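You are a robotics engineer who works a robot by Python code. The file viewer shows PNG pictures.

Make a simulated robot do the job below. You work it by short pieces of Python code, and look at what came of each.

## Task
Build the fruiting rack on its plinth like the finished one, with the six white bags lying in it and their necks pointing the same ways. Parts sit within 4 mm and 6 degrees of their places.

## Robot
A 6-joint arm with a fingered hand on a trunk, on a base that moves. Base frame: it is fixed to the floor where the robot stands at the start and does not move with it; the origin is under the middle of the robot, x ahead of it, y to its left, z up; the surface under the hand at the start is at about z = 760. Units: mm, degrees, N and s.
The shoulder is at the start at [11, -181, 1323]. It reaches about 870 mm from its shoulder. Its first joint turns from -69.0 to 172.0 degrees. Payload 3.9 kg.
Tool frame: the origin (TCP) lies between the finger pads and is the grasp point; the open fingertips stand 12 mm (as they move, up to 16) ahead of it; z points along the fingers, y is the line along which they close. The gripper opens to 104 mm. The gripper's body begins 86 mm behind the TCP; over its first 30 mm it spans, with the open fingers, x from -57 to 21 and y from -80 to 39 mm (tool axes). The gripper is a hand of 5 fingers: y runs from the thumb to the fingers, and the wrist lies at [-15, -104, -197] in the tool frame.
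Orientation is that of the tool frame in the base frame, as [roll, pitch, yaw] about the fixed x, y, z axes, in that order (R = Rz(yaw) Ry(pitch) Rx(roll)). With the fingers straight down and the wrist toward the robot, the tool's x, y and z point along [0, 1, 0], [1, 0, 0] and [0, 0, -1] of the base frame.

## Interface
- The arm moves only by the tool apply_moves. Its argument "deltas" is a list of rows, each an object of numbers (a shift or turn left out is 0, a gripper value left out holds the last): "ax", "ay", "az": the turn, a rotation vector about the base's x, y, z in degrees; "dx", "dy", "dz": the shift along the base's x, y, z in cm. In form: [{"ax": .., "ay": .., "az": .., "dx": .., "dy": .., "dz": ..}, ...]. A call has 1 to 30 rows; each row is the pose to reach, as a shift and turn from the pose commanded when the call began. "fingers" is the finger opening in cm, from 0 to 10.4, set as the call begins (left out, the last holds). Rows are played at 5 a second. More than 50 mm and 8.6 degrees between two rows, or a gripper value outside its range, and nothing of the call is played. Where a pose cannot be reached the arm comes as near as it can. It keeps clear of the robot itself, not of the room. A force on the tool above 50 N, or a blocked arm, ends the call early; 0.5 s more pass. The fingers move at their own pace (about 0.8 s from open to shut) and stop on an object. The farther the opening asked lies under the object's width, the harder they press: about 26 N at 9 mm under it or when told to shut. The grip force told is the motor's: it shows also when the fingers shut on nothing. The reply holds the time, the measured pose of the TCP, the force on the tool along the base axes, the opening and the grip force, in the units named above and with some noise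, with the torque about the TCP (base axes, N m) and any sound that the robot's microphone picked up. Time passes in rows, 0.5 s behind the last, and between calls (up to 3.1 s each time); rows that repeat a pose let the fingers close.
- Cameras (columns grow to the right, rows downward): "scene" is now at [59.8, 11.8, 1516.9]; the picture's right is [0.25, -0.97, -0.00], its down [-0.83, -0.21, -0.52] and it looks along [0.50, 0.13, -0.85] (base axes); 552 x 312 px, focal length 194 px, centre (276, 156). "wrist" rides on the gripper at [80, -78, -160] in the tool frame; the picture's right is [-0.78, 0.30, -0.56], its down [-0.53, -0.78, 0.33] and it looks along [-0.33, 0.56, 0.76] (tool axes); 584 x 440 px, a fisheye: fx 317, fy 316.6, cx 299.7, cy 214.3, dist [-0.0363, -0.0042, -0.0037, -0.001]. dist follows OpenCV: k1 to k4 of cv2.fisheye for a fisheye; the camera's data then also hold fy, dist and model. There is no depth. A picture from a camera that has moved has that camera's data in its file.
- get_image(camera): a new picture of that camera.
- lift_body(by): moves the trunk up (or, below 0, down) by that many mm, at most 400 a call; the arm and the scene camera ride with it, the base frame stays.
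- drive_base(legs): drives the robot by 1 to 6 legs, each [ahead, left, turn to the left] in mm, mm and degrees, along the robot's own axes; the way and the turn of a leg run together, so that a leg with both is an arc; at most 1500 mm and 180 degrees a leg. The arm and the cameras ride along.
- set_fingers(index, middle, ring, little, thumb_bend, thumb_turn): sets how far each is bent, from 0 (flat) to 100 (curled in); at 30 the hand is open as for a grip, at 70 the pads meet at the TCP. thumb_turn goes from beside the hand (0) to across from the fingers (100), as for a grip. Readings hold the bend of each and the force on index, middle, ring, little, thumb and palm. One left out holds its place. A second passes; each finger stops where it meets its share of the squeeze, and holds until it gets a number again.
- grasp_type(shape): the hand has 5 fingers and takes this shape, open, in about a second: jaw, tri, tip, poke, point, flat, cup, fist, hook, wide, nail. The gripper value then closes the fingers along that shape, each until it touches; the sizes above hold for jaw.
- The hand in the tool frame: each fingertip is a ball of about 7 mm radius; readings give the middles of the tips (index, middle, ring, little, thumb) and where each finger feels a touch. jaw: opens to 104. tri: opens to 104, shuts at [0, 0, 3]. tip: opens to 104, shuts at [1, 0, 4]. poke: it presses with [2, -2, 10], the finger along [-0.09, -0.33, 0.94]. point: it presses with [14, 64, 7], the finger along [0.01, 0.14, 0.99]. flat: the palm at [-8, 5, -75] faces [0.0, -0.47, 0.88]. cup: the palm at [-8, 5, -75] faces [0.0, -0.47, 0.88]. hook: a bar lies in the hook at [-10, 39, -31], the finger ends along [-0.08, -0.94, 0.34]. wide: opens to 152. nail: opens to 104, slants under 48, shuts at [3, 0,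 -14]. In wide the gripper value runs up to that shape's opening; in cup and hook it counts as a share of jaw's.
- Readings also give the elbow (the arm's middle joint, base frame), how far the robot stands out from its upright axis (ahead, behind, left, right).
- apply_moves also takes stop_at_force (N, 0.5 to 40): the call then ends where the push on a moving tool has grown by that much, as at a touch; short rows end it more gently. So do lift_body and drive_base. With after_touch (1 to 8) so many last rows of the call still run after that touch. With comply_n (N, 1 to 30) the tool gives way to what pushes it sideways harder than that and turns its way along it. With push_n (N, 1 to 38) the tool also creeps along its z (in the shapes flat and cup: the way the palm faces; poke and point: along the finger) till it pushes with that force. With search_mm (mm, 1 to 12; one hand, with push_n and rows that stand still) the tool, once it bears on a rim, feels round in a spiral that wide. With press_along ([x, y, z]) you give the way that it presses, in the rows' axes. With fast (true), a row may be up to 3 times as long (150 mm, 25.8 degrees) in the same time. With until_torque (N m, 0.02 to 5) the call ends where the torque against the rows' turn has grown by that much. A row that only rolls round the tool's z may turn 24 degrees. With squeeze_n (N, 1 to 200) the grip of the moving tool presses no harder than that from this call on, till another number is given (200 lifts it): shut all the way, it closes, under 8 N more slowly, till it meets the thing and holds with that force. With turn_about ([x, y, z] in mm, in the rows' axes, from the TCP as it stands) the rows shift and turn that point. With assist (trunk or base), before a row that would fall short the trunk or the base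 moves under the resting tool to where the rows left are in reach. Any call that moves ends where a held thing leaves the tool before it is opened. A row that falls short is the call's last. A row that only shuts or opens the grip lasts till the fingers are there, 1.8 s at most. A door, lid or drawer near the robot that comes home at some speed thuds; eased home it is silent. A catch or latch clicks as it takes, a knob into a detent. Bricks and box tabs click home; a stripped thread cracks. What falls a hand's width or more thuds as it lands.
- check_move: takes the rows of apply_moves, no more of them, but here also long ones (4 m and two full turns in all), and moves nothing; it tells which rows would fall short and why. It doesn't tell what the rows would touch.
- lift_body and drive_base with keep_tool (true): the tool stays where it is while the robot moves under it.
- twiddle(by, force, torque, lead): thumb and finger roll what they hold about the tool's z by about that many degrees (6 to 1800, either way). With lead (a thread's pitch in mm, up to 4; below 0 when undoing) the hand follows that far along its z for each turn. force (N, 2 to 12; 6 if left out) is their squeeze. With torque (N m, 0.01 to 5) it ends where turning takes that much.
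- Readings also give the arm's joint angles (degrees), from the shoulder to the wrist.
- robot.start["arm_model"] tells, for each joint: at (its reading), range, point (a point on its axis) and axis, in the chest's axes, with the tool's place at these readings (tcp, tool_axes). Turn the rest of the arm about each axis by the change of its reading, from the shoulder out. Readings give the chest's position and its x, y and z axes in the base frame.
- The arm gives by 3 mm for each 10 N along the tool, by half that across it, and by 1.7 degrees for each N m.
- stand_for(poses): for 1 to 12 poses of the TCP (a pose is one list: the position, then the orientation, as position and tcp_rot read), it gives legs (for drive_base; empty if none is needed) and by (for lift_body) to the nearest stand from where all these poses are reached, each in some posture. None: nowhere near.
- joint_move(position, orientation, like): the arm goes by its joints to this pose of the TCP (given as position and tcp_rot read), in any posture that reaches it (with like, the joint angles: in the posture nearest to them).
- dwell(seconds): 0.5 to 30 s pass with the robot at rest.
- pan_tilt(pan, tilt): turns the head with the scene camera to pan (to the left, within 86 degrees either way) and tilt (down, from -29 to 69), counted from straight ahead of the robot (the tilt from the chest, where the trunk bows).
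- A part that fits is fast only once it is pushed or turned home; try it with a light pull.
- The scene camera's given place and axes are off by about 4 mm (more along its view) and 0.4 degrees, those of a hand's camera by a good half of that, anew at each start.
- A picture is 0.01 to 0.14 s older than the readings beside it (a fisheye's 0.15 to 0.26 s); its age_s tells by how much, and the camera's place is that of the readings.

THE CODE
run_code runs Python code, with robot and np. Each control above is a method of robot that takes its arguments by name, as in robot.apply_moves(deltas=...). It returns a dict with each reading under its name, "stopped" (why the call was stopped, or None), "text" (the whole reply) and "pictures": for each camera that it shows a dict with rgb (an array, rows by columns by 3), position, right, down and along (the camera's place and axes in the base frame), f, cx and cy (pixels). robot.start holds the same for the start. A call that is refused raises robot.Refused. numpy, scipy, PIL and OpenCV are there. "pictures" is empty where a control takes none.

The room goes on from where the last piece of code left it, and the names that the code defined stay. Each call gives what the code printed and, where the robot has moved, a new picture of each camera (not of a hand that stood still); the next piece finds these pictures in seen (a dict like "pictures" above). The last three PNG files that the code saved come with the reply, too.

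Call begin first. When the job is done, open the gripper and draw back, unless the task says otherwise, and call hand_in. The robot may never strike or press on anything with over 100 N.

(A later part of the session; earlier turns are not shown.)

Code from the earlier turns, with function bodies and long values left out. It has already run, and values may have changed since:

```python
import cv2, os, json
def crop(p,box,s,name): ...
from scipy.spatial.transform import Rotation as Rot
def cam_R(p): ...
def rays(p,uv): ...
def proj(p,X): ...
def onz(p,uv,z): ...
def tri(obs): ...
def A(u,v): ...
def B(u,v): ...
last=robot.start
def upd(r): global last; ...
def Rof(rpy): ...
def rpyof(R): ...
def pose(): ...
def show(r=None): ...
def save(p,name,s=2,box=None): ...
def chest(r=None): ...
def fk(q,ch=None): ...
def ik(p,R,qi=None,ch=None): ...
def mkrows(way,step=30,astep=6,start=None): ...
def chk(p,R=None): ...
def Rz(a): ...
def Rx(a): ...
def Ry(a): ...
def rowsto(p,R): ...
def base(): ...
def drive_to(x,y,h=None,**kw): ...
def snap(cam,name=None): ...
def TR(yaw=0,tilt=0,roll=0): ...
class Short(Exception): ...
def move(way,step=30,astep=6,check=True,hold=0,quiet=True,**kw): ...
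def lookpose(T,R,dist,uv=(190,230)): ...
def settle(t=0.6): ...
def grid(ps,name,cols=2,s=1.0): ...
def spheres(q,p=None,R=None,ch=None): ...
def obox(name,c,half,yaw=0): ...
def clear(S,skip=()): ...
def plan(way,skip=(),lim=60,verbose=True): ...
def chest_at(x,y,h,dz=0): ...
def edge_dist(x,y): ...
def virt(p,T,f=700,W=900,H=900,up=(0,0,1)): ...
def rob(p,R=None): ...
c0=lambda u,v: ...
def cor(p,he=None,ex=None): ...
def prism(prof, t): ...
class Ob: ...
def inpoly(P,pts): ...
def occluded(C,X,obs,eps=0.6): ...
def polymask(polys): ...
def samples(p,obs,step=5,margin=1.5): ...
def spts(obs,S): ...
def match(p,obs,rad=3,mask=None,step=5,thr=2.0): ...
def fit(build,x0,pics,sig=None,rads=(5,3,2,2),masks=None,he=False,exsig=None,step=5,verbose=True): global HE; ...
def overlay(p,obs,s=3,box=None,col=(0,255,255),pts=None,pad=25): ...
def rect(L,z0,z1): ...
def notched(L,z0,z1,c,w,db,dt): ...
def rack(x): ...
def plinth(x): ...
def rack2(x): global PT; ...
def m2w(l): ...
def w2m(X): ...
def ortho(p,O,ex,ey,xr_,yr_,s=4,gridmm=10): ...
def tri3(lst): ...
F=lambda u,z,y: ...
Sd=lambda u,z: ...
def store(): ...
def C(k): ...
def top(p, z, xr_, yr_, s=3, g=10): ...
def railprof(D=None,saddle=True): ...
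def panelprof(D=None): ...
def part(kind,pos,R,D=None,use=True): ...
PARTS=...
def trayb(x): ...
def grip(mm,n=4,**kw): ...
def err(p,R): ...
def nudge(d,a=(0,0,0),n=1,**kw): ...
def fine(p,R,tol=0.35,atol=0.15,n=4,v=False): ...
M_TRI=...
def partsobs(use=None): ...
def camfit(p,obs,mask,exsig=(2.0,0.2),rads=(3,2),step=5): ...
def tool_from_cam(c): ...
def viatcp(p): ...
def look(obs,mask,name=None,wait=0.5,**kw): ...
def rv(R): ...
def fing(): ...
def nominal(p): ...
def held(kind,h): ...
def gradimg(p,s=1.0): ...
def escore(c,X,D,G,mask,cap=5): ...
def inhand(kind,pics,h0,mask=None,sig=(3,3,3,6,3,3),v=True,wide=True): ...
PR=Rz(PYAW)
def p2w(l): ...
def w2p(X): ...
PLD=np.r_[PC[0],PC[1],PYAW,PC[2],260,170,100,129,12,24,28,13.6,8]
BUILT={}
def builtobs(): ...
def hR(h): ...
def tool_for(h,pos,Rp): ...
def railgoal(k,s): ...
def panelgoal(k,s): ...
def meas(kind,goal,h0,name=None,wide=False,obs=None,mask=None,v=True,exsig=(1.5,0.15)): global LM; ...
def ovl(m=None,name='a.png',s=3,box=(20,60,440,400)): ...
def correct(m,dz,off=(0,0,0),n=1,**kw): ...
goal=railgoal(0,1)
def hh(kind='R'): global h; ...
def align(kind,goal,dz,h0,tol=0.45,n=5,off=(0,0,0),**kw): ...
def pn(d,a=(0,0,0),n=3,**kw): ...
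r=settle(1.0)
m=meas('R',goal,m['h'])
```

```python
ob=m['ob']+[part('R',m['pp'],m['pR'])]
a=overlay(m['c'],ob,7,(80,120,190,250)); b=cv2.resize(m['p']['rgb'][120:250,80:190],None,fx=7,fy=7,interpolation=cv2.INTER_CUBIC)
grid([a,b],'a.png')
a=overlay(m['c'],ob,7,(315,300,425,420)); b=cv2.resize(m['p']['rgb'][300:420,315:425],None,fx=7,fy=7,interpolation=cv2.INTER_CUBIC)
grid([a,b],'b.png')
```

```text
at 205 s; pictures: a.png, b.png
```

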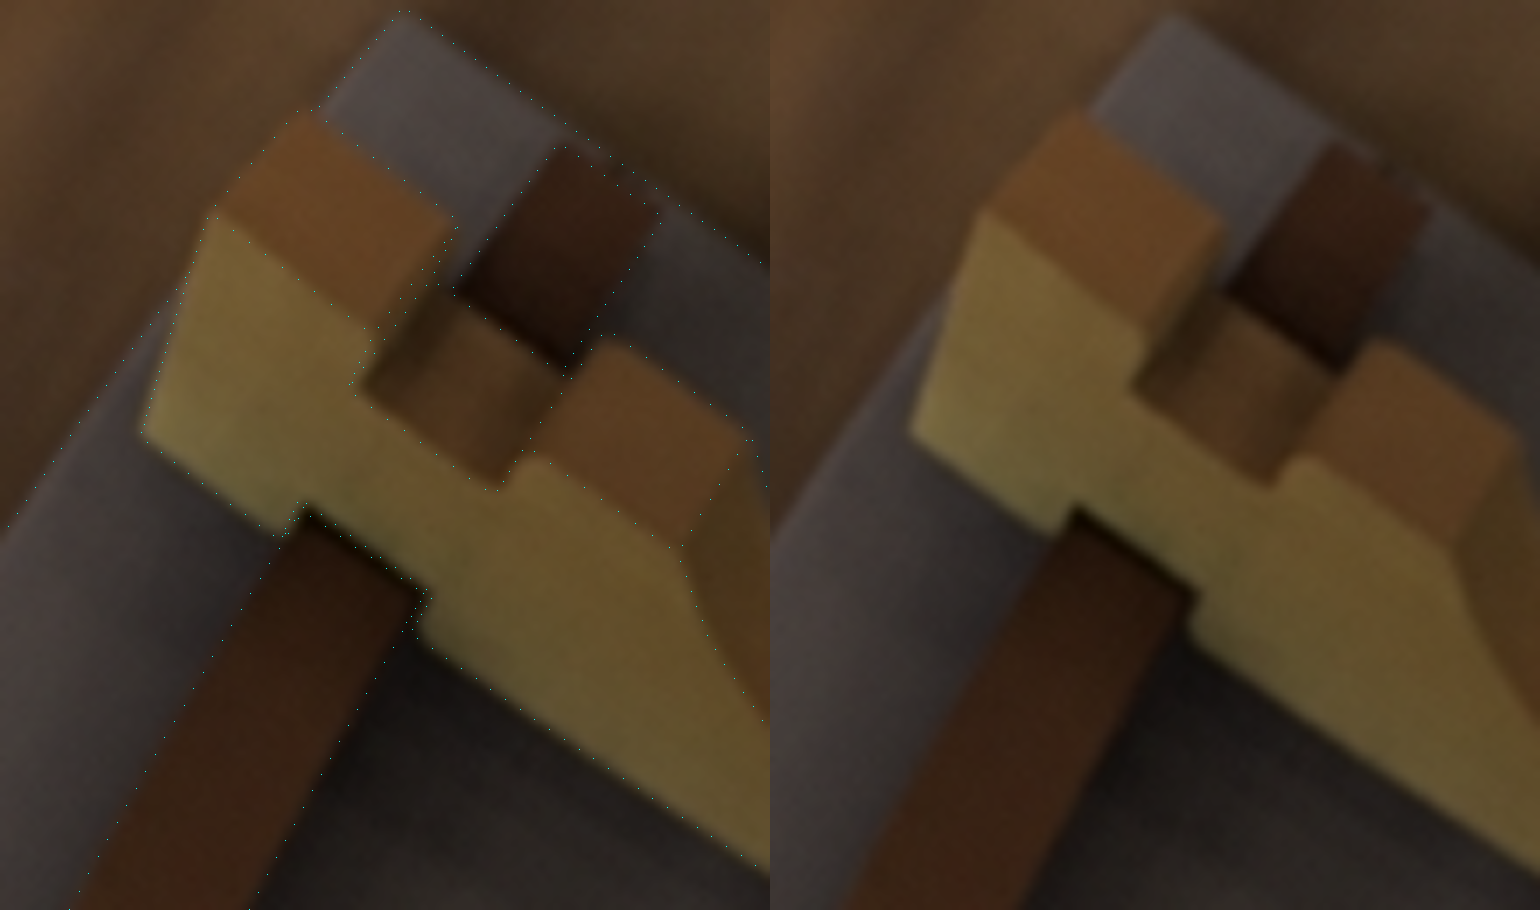

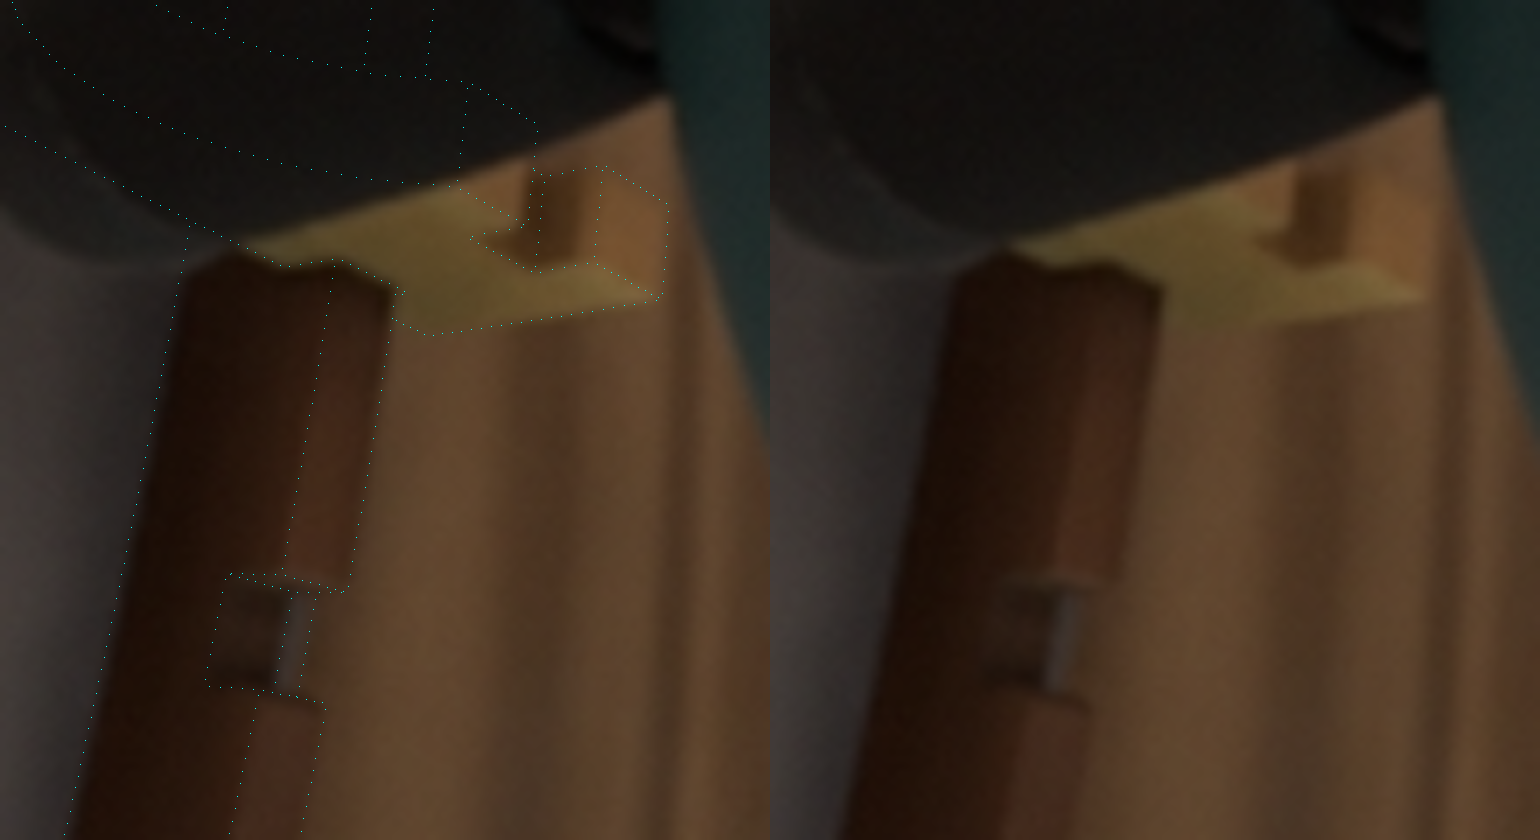

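```python
pn((0,0,5),n=3); m=align('R',goal,12,m['h'],tol=0.6,n=6)
```

```text
h [-0.09 -1.06 -6.92  6.38  7.77 -1.56] | err ends [ 0.02 -0.37 16.09] [-0.16 -5.35  9.28] rot [-2.15  1.98 -1.39] F [-1.3, -0.2, -0.8] cam shift [ 0.17 -1.74 -1.87]
h [ 0.07 -1.71 -6.36  4.67  8.39 -1.09] | err ends [ 0.01  0.88 12.09] [-0.01 -0.76 10.15] rot [ 1.44  0.55 -0.48] F [-0.7, -0.2, 0.1] cam shift [-0.45 -0.87 -0.28]
h [ 0.27 -1.84 -6.42  4.17  6.79 -0.92] | err ends [1.15 0.27 9.61] [ 1.09  0.39 14.33] rot [ 0.66 -1.35  0.04] F [0.2, 0.0, 0.0] cam shift [-0.12 -1.19 -1.4 ]
h [ 0.38 -1.81 -6.16  3.63  6.15 -0.76] | err ends [ 0.16  0.23 10.24] [ 0.13 -0.04 13.53] rot [ 0.54 -0.94 -0.07] F [0.2, -0.4, -0.8] cam shift [-0.11 -1.79 -2.26]
h [ 0.19 -1.96 -6.43  3.61  6.71 -1.91] | err ends [-0.61 -2.12 13.56] [-0.66  1.33 10.81] rot [0.09 0.79 0.99] F [-0.8, 0.8, -0.2] cam shift [-0.07 -1.82 -2.26]
h [ 0.11 -1.99 -6.44  3.51  6.89 -2.15] | err ends [-0.07 -0.81 12.39] [-0.08  0.12 11.39] rot [0.18 0.29 0.26] F [-1.1, 0.3, 0.5] cam shift [-0.03 -1.79 -2.17]
h [ 0.2  -2.11 -6.36  3.45  6.88 -2.84] | err ends [-0.13 -0.92 12.34] [-0.16  2.38 12.27] rot [-0.23  0.02  0.95] F [-0.8, 0.2, -0.5] cam shift [-0.35 -1.24 -1.67]
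at 212 s; pictures: scene, wrist
```

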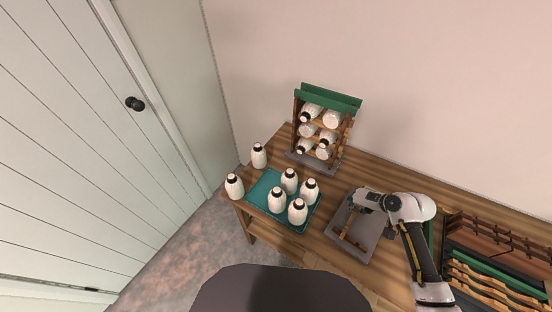

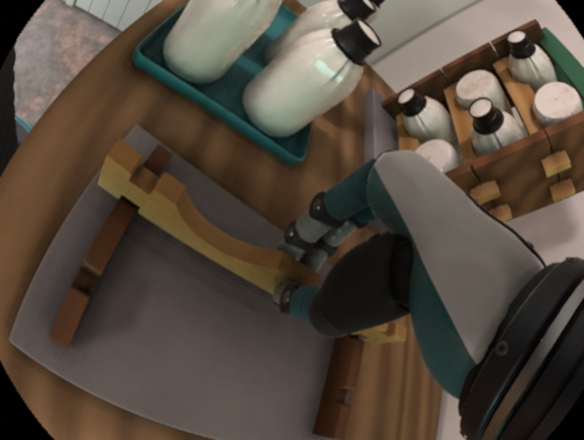

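```python
def drop(m,z0,z1,F=3,nrow=4,off=(0,0,0)):
    gp,gR=m['goal']; rows=[]
    for dz in [z0]+list(np.linspace(z0,z1,nrow+1)[1:]):
        tp,tR=tool_for(m['h'],gp+[0,0,dz]+PR@np.array(off,float),gR); d=(tp-m['tp'])/10; a=rv(tR@m['tR'].T)
        rows.append(dict(dx=float(d[0]),dy=float(d[1]),dz=float(d[2]),ax=float(a[0]),ay=float(a[1]),az=float(a[2])))
    r=upd(robot.apply_moves(deltas=rows,stop_at_force=F)); print('drop:',(r['stopped'] or 'free')[:40],[l for l in r['text'].split('\n') if 'sound' in l or 'heard' in l]); return r
drop(m,11,1); m=meas('R',goal,m['h']); print(fing())
```

```text
drop: free []
h [ 0.38 -1.21 -6.32  4.74  7.66 -2.9 ] | err ends [-0.21 -0.    1.63] [-0.22 -0.24  0.46] rot [-1.11  0.34 -0.07] F [-0.9, 0.1, -0.9] cam shift [-0.11 -0.81 -1.6 ]
{'gap': 5.3, 'ff': 3.7, 'f': [2.5, 1.9, 0.0, 0.0, 4.3, 0.0], 'F': [-0.9, 0.1, -0.9], 'T': [0.04, 0.02, 0.0], 'tips': [[10.8, 8.1, 5.2], [-8.4, 10.2, 3.5], [-25.1, -6.2, -62.3], [-35.9, -7.3, -67.6], [-0.2, -13.9, 3.1]]}
at 214 s; pictures: scene, wrist
```

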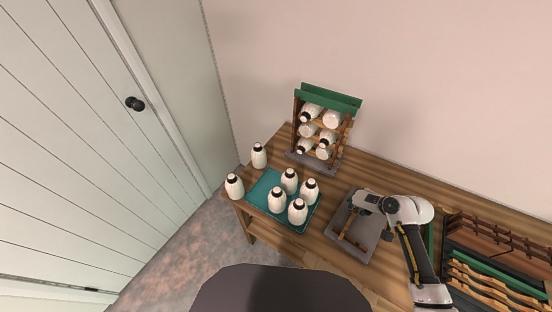

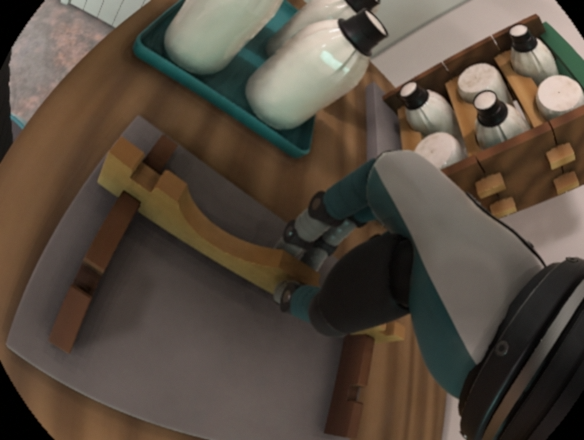

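```python
def verify(name,goal,mask=M_TRI,img='a.png',extra=()):
    settle(0.5); p=snap('wrist','v_'+name)
    others=plinth(PLD)+[part(n,v[0],v[1]) for n,v in BUILT.items() if n[0]!='B' and n!=name]+list(extra)
    def b(x): return others+[part(name,goal[0]+PR@x[:3],Rot.from_rotvec(np.radians(PR@x[3:])).as_matrix()@goal[1])]
    x,cs=fit(b,np.zeros(6),[viatcp(p)],sig=[3,3,4,3,3,3],exsig=(1.5,0.15),masks=[mask],rads=(5,3,2),step=4,verbose=False)
    print('verify',name,x)
    if img: save(overlay(cs[0],b(x),2.5),img,1)
    return x
pn((0,0,-4),n=3,stop_at_force=2.5); m=meas('R',goal,m['h'])
grip(30,4); pn((0,0,60),n=4)
BUILT['R1']=goal; verify('R1',goal)
```

```text
stopped: stopped in row 3: the force on the tool changed by as much a
h [ 0.38 -1.74 -6.92  3.46  7.37 -2.6 ] | err ends [-0.19  0.95 -0.03] [-0.2  -0.1  -0.35] rot [ 0.15  0.09 -0.3 ] F [0.2, -0.2, 1.5] cam shift [-0.44 -1.86 -0.59]
verify R1 [-0.19  0.15  0.88  0.06 -0.36 -0.28]
at 219 s; pictures: scene, wrist, a.png
```

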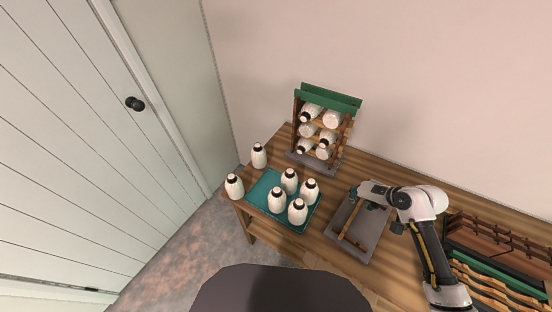

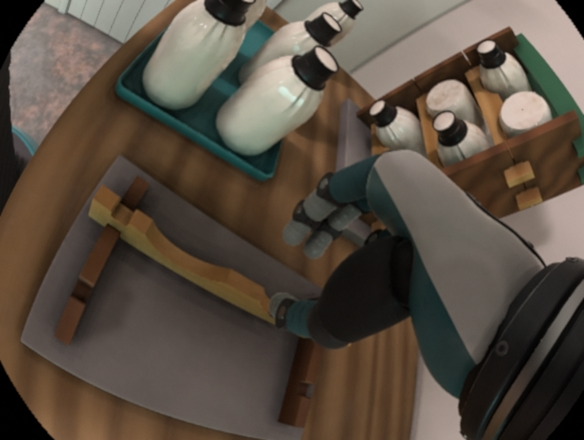

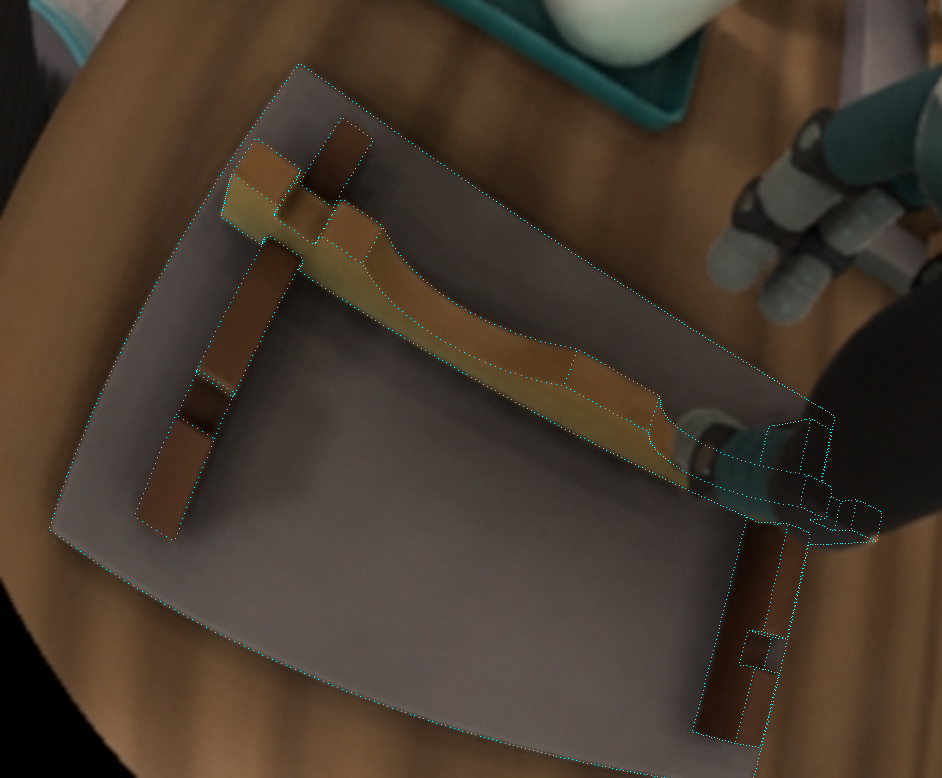

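```python
M_NAR=polymask([[(276,245),(292,208),(325,178),(385,145),(420,148),(470,188),(545,252),(584,250),(584,440),(452,440),(450,400),(410,320),(340,342),(305,332),(268,310),(268,285),(285,278),(314,288),(322,274),(305,270),(298,258)]])
def travel(x,y,hd,z=960,R=None,pr=(450,-300)):
    p,_=pose()
    if p[2]<z-5: move(([p[0],p[1],z],None))
    move(rob((pr[0],pr[1],z),TR(10) if R is None else R))
    drive_to(x,y,hd); settle(0.5)
def hover(name,flip=False,up=40,gap=18,yoff=1.5):
    P=PARTS[name]; R=TR(P[3]-90+(180 if flip else 0))
    p=np.array(P[:3])+[0,0,up]-R[:,1]*yoff
    if gap: grip(gap,3)
    p0,_=pose(); way=[([p[0],p[1],max(p0[2],p[2])],R),(p,R)]
    w,em,t=plan(way,skip=('table','panels')); assert min(v[0] for v in w.values())>10 and t.startswith('every')
    move(way); return locate(name)
def locate(name,img='a.png'):
    settle(0.5); p=snap('wrist','l_'+name); P=np.array(PARTS[name])
    near=[n for n in PARTS if n!=name and np.linalg.norm(np.array(PARTS[n][:2])-P[:2])<260]
    others=[part(n,PARTS[n][:3],Rz(PARTS[n][3])) for n in near]+[Ob(rect(256,-14,0),360,[455,-330,775],Rz(97.5),use=False)]
    def b(x): return others+[part(name,P[:3]+x[:3],Rz(P[3]+x[3]))]
    x,cs=fit(b,np.zeros(4),[viatcp(p)],sig=[1,1,0.3,0.5],exsig=(1.0,0.1),masks=[M_NAR],rads=(4,3,2),step=5,verbose=False)
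    tp,tR=tool_from_cam(cs[0]); print('locate',name,x,'tool',tp,'read',p['tcp'])
    if img: save(overlay(cs[0],b(x),2.5,(20,20,460,420)),img,1)
    return dict(name=name,P=P+x,tp=tp,tR=tR)
def descend(L,depth=6,yoff=1.5,flip=False,F=2.5,xoff=0):
    P=L['P']; R=TR(P[3]-90+(180 if flip else 0)); a=rv(R@L['tR'].T); rows=[]
    for dz in (22,12,4,-depth/2,-depth):
        d=(P[:3]+[0,0,dz]-R[:,1]*yoff-R[:,0]*xoff-L['tp'])/10
        rows.append(dict(dx=float(d[0]),dy=float(d[1]),dz=float(d[2]),ax=float(a[0]),ay=float(a[1]),az=float(a[2])))
    r=upd(robot.apply_moves(deltas=rows,stop_at_force=F)); print('descend:',r['stopped'],r['position'],'goal z',P[2]-depth,fing()); return r
travel(-90,-60,5); L=hover('R2')
descend(L)
```

```text
plan [ 394. -339.  839.] q [  3.  18.   0.  98.  18. -63.  -0.] ikerr 0 {} every row is in reach
locate R2 [ 0.01  0.22  0.06 -0.01] tool [ 392.01 -341.84  838.97] read [ 391.2 -341.6  838.9]
descend: stopped in row 5: the force on the tool changed by as much as was asked; the commanded pose now lies on the row's line, as far along as the tool got [396.0, -337.7, 802.3] goal z 792.8263430392424 {'gap': 18.2, 'ff': 0.2, 'f': [0.1, 0.8, 0.0, 0.1, 0.1, 0.0], 'F': [-0.6, -0.2, 0.4], 'T': [0.0, -0.01, 0.02], 'tips': [[7.8, 16.0, 4.2], [-8.4, 15.5, 4.0], [-25.1, -7.3, -55.6], [-35.6, -8.2, -60.9], [1.0, -16.8, 2.4]]}
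at 233 s; pictures: scene, wrist, a.png
```

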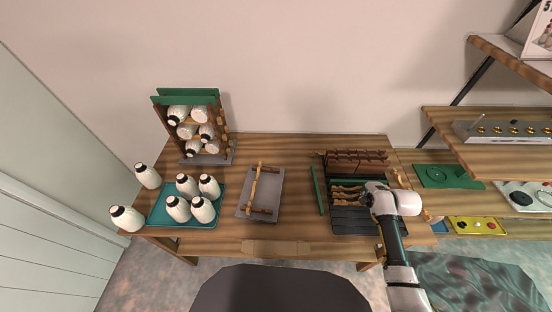

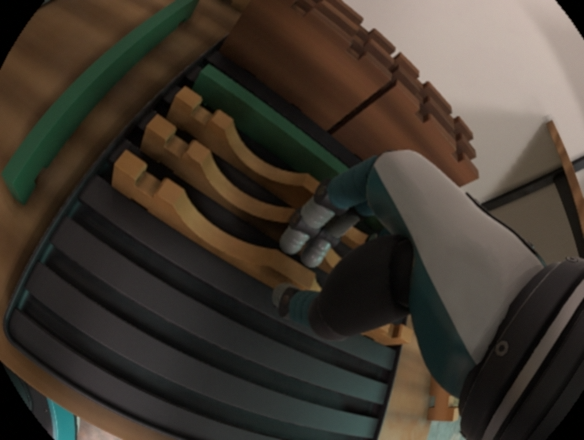

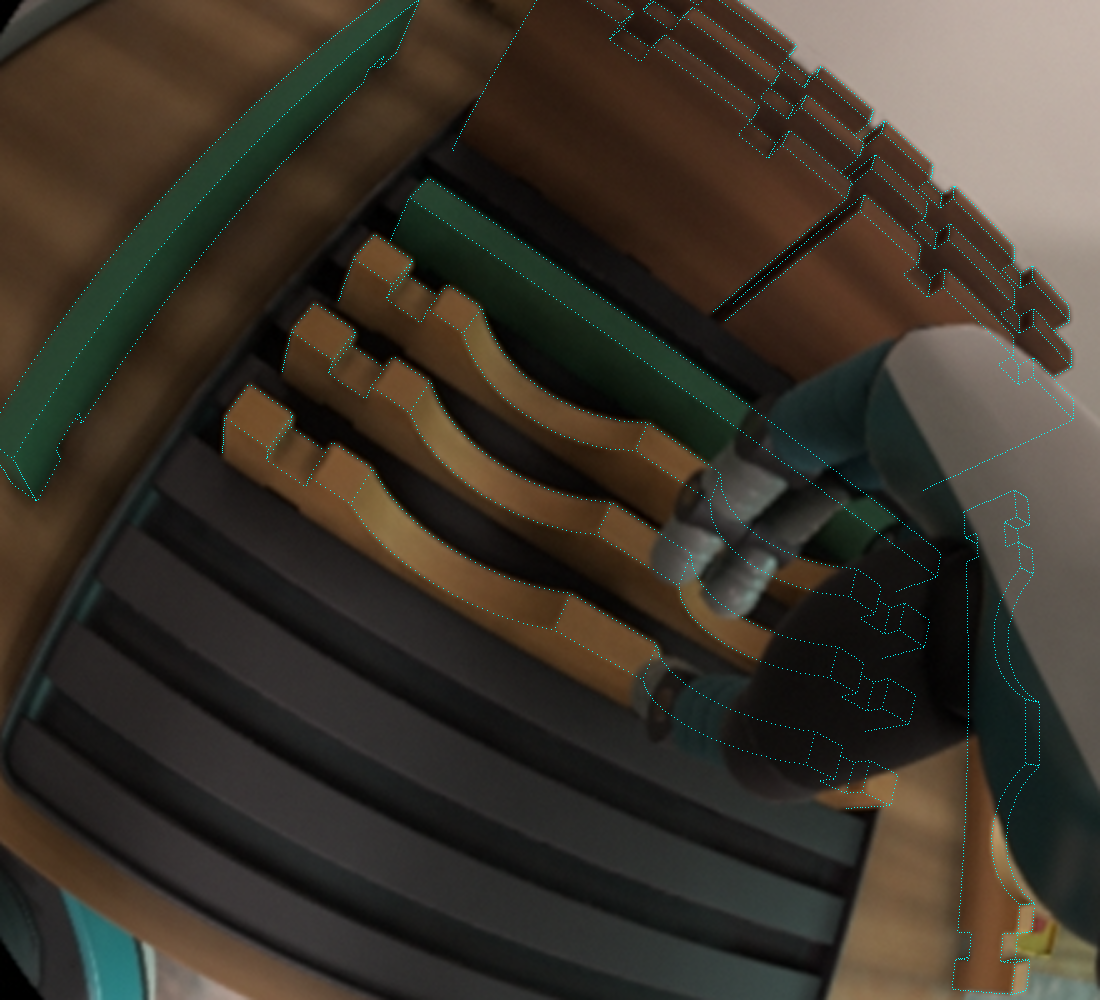

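```python
r=settle(0.5); print(r['text']); p=snap('wrist')
c=camfit(viatcp(p),partsobs(['R2','R3','R4','G1']),M_NAR); tp,tR=tool_from_cam(c); print(tp, (np.array(PARTS['R2'][:3])-tp)@tR,(np.array(PARTS['R3'][:3])-tp)@tR)
tips=tp+np.array(r['fingertips'])@tR.T
save(overlay(c,partsobs(),7,(240,170,390,330),pts=tips),'a.png',1)
```

```text
clock: 233.8
position: [396.0, -337.7, 802.3]
tcp_rot: [-179.9, 0.2, 97.8]
force: [-0.2, 0.3, 0.7]
mean force: [-0.41, 0.03, 0.7]
torque: [-0.01, -0.06, -0.02]
finger_gap: 18.2
finger_force: 0.0
shape: tri
bend: [63.0, 63.0, 95.0, 96.0, 63.0, 100.0]
finger forces: [0.0, 0.6, 0.0, 0.1, 0.0, 0.1]
fingertips: [[7.8, 16.0, 4.2], [-8.4, 15.5, 4.0], [-25.1, -7.3, -55.6], [-35.6, -8.2, -60.9], [1.0, -16.8, 2.4]]
touch: [-, [-8.7, 28.1, 4.6], -, -, -]
joint angles: [3.0, 15.3, 0.0, 92.3, 16.7, -58.1, -3.0]
elbow: [-15.5, -322.1, 1004.2]
trunk travel left (down, up): [-425.0, 32.0]
robot x, y, heading: [-92.5, -60.7, 5.0]
stands out: [521.0, 323.0, 295.0, 379.0]
chest position: [-122.6, -65.4, 1322.3]
chest axes: [[0.9967, 0.0812, -0.0037], [-0.0812, 0.9967, 0.0027], [0.0039, -0.0023, 1.0]]
head pan, tilt: [4.9, 50.1]
[ 394.49 -338.57  801.58] [-0.3   1.03  2.81] [-0.36 33.54  2.71]
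at 234 s; pictures: scene, wrist, a.png
```

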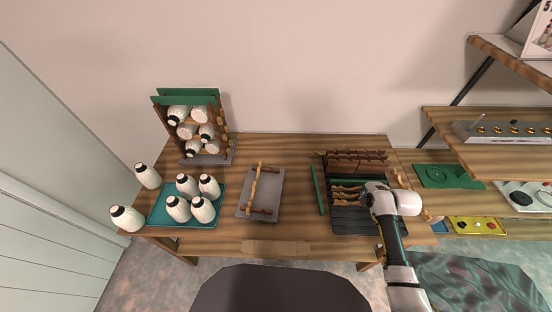

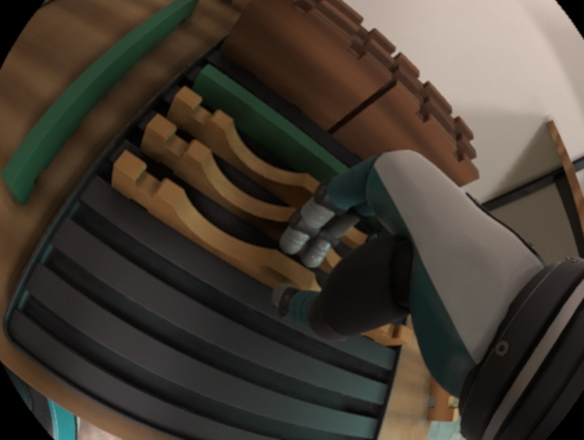

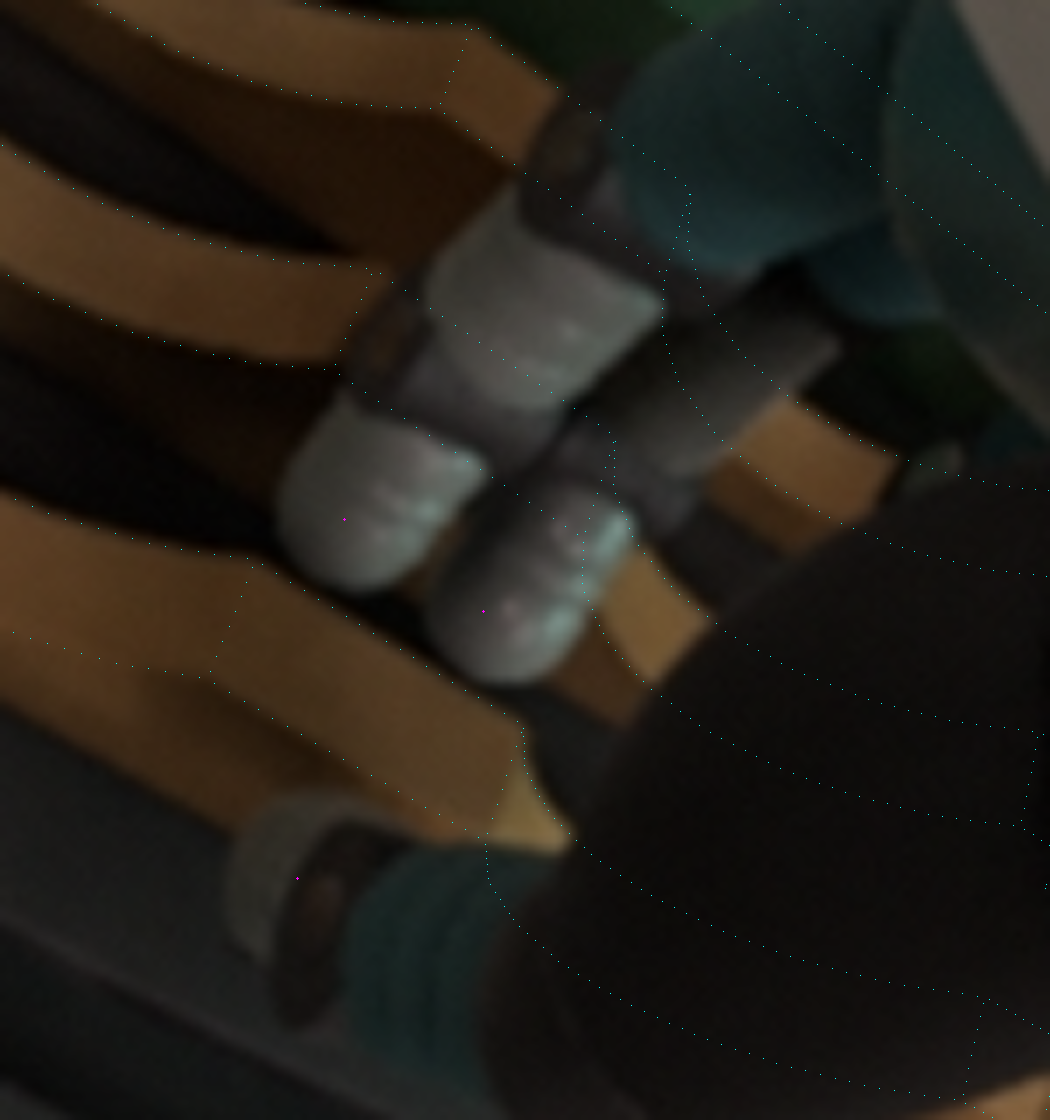

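```python
def tn(d,n=2,**kw):
    _,R=pose(); r=nudge(R@np.array(d,float),(0,0,0),n,**kw); print((r['stopped'] or 'free')[:30],r['position'],r['force'],r['finger forces'],r.get('touch')); return r
def where(name,mask=M_NAR,use=None):
    settle(0.5); p=snap('wrist'); c=camfit(viatcp(p),partsobs(use or [n for n in PARTS if n!=name]),mask); tp,tR=tool_from_cam(c)
    print('tool',tp,'part in tool',(np.array(PARTS[name][:3])-tp)@tR); return c,tp,tR
tn((0,-4,0)); tn((0,0,7),n=4,stop_at_force=2.5); c,tp,tR=where('R2')
save(overlay(c,partsobs(),5,(100,100,420,360)),'a.png',1)
```

```text
free [390.4, -338.9, 801.5] [0.5, 0.1, -0.4] [0.1, 0.0, 0.0, 0.0, 0.0, 0.0] None
stopped in row 4: the force on [392.4, -338.5, 799.9] [-0.1, -0.2, 1.1] [0.1, 1.8, 0.0, 0.0, 0.0, 0.0] [None, [-7.7, 31.0, 2.1], None, None, None]
tool [ 391.11 -339.55  799.71] part in tool [0.21 4.51 0.94]
at 236 s; pictures: scene, wrist, a.png
```

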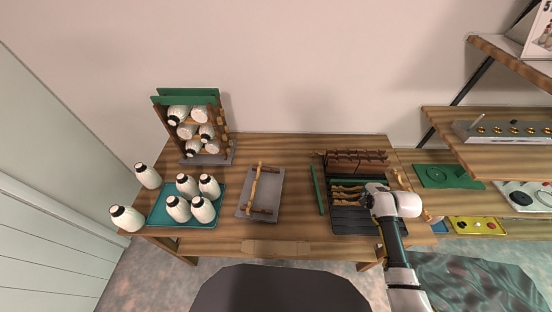

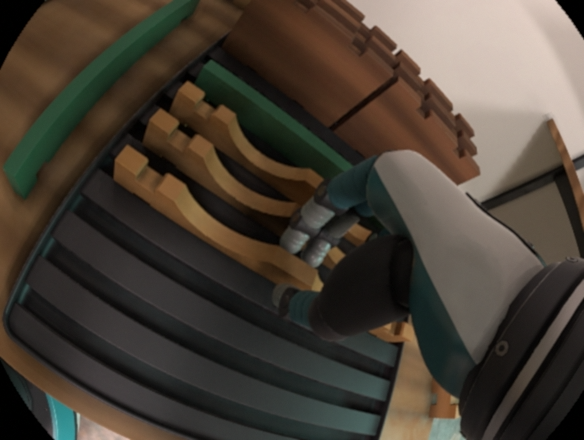

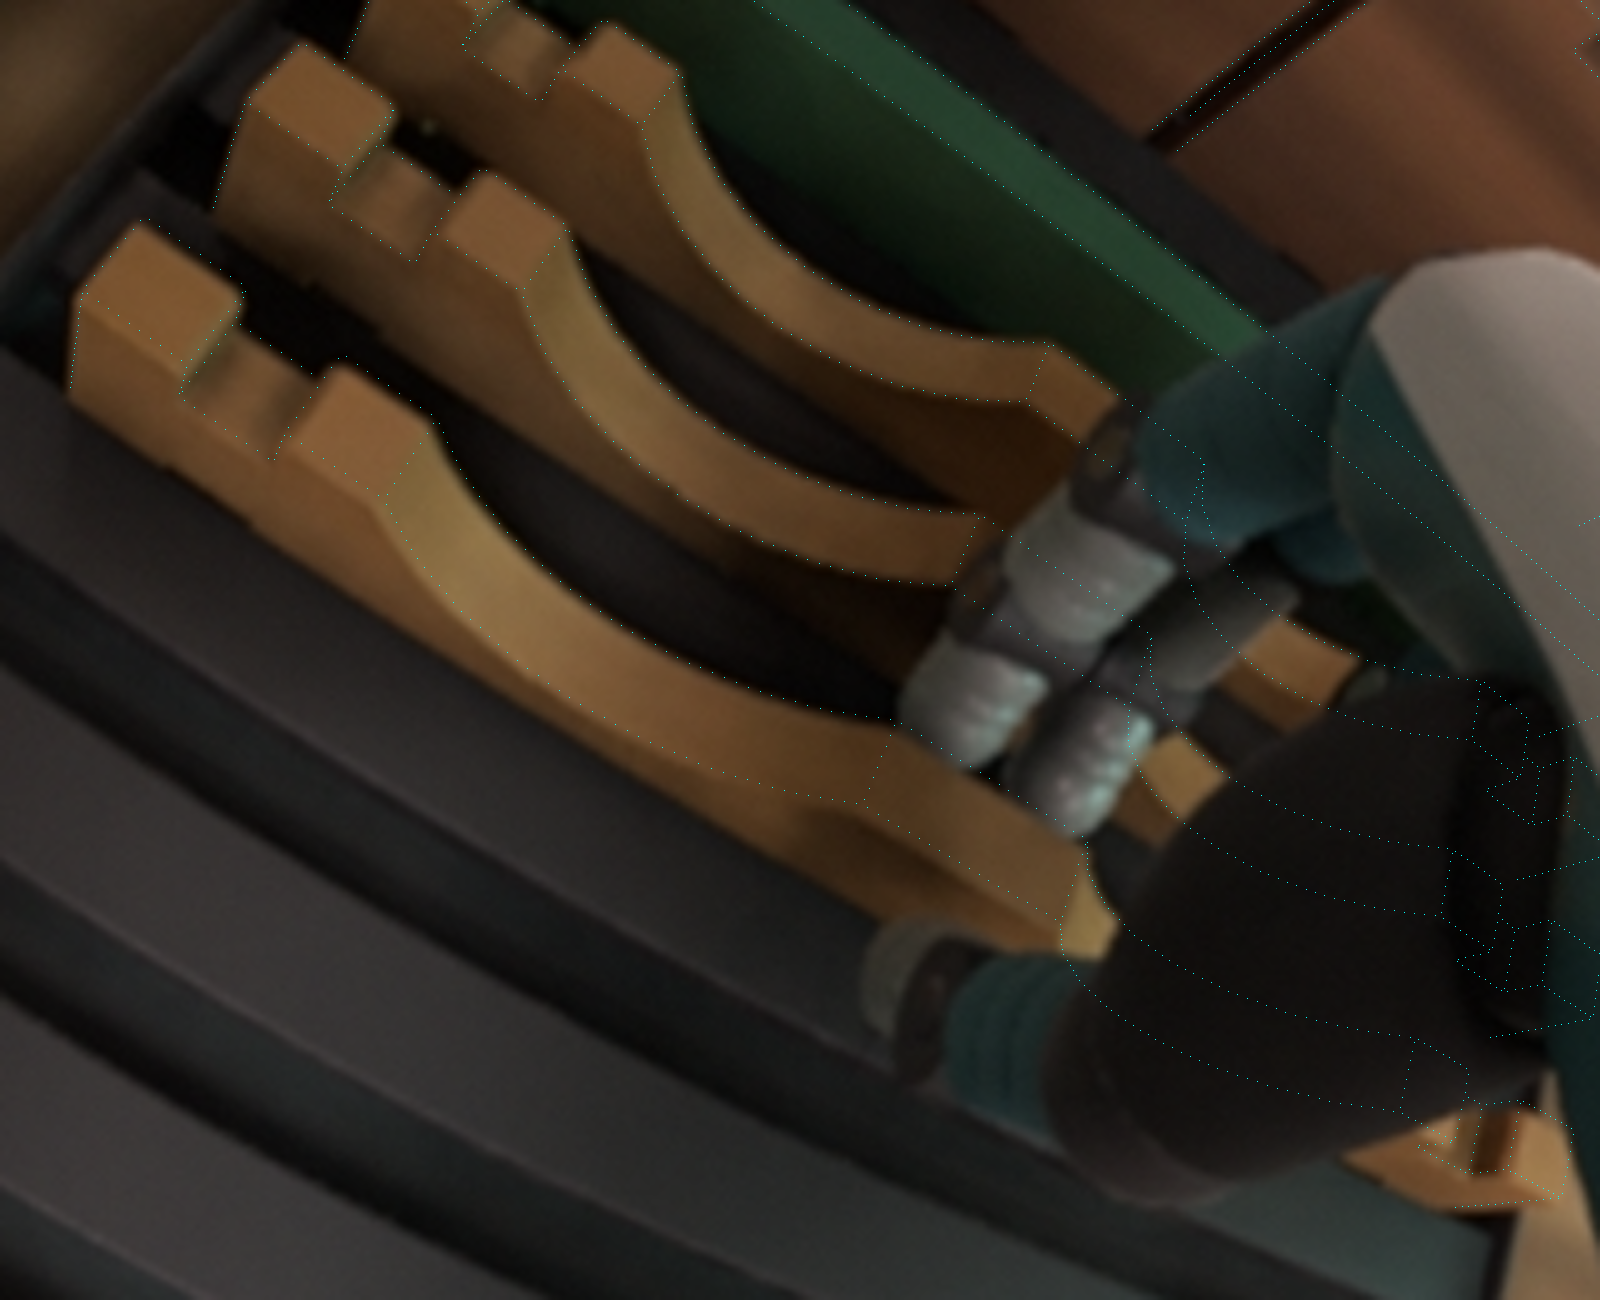

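```python
def rowsabs(tp,tR,way):
    rows=[]
    for p,R in way:
        d=(np.array(p)-tp)/10; a=rv(R@tR.T)
        rows.append(dict(dx=float(d[0]),dy=float(d[1]),dz=float(d[2]),ax=float(a[0]),ay=float(a[1]),az=float(a[2])))
    return rows
def tippose(P,tilt,off,depth,xoff=0):
    R=TR(P[3]-90,tilt); v=Rz(P[3]-90)[:,0]
    return np.array(P[:3])+v*off-[0,0,depth]-R@[xoff,15.7,4.1],R
P=L['P']
way=[tippose(P,0,13.5,-1),tippose(P,6,13.5,-1),tippose(P,12,13.5,-1),tippose(P,12,13,3),tippose(P,12,10,4),tippose(P,12,10,7),tippose(P,12,10,9)]
r=upd(robot.apply_moves(deltas=rowsabs(tp,tR,way),stop_at_force=3)); print(r['stopped'],r['force'],r['finger forces'],r.get('touch'))
c,tp,tR=where('R2'); print('tips',tp+np.array(last['fingertips'])[[0,1,4]]@tR.T-P[:3])
save(overlay(c,partsobs(),5,(100,100,420,360)),'a.png',1)
```

```text
None [-0.5, -0.2, 2.6] [0.0, 2.3, 0.1, 0.0, 0.0, 0.0] [None, [-9.0, 34.1, 1.0], None, None, None]
tool [ 389.06 -338.88  792.1 ] part in tool [-0.69  7.71 -5.17]
tips [[  8.9    9.47  -7.5 ]
 [ 11.21  -6.46  -6.8 ]
 [-22.42  -1.41 -12.59]]
at 239 s; pictures: scene, wrist, a.png
```

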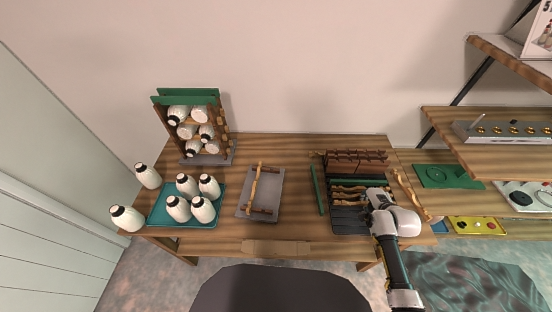

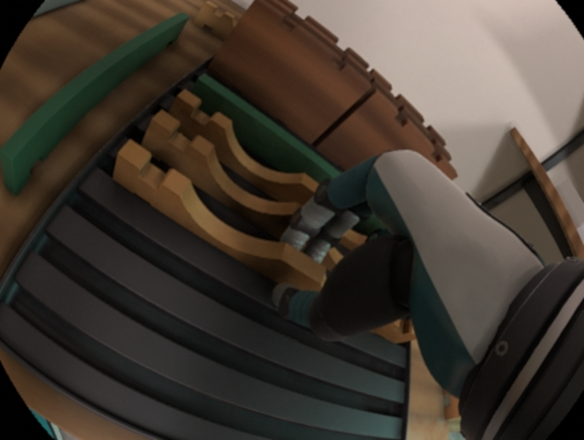

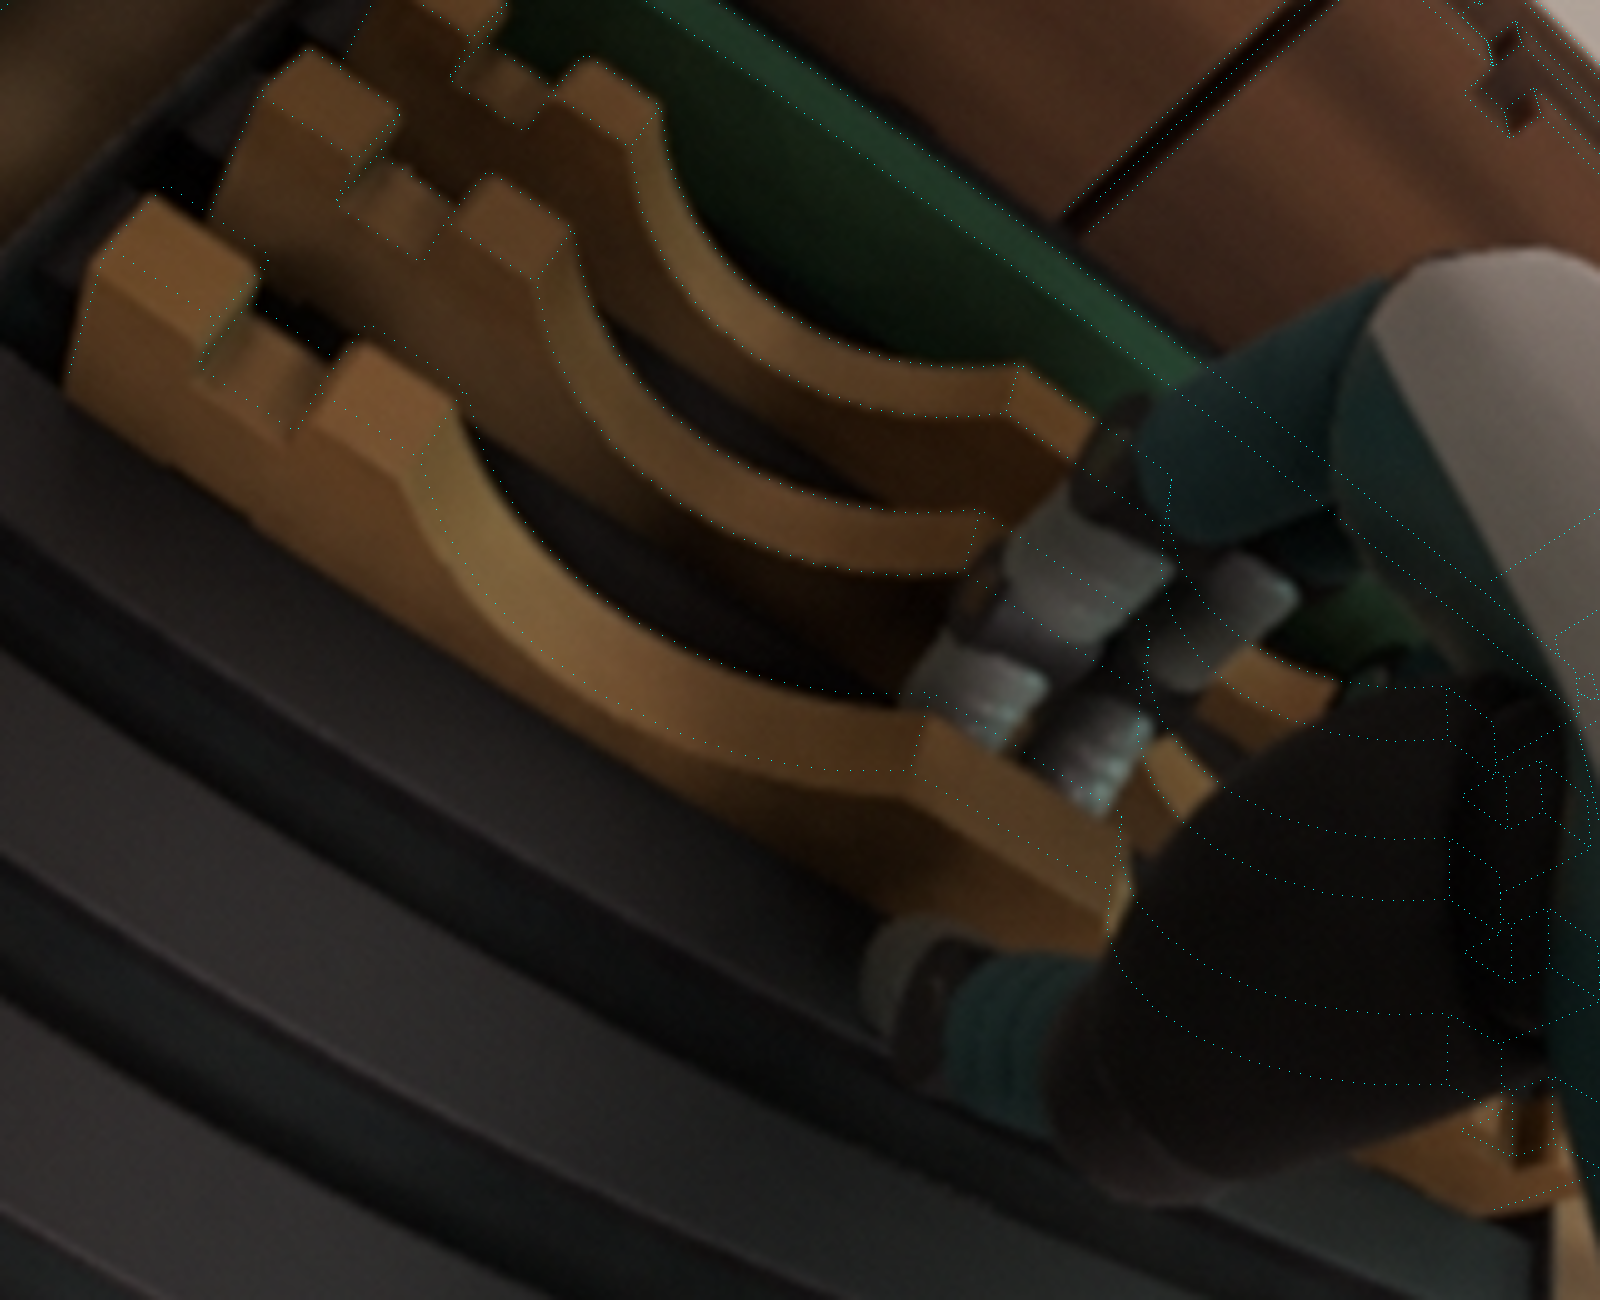

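```python
tn((0,3.5,0),n=3,fingers=0.0,squeeze_n=4); r=grip(0,4); print(fing(),r.get('touch'))
settle(); p=snap('wrist'); h,cs=inhand('R',[p],[0,0,-5,-8,0,0])
save(overlay(cs[0],[held('R',h)],3.5),'a.png',1)
```

```text
free [391.7, -338.4, 791.6] [0.1, 0.3, 0.2] [1.2, 2.7, 0.0, 0.0, 3.5, 0.1] [[9.5, 6.8, 2.2], [-8.2, 6.8, 3.9], None, None, [-0.3, -5.3, 2.9]]
{'gap': 9.3, 'ff': 4.1, 'f': [1.2, 2.8, 0.0, 0.1, 3.9, 0.0], 'F': [0.0, 0.2, -0.3], 'T': [0.01, 0.0, 0.02], 'tips': [[8.6, 12.2, 3.8], [-7.6, 11.4, 4.0], [-24.1, -5.5, -62.1], [-36.1, -6.6, -67.9], [0.3, -11.5, 2.9]]} [[8.8, 6.1, 3.0], [-8.4, 5.6, 3.8], None, None, [0.8, -5.9, 3.7]]
inhand 963 [-0.48  0.08 -8.55 -2.84  0.38 -0.07]
inhand 898 [-0.34  1.02 -8.46 -1.68  0.24 -0.23]
inhand 893 [-0.37  1.   -8.49 -1.69  0.27 -0.24]
at 241 s; pictures: scene, wrist, a.png
```

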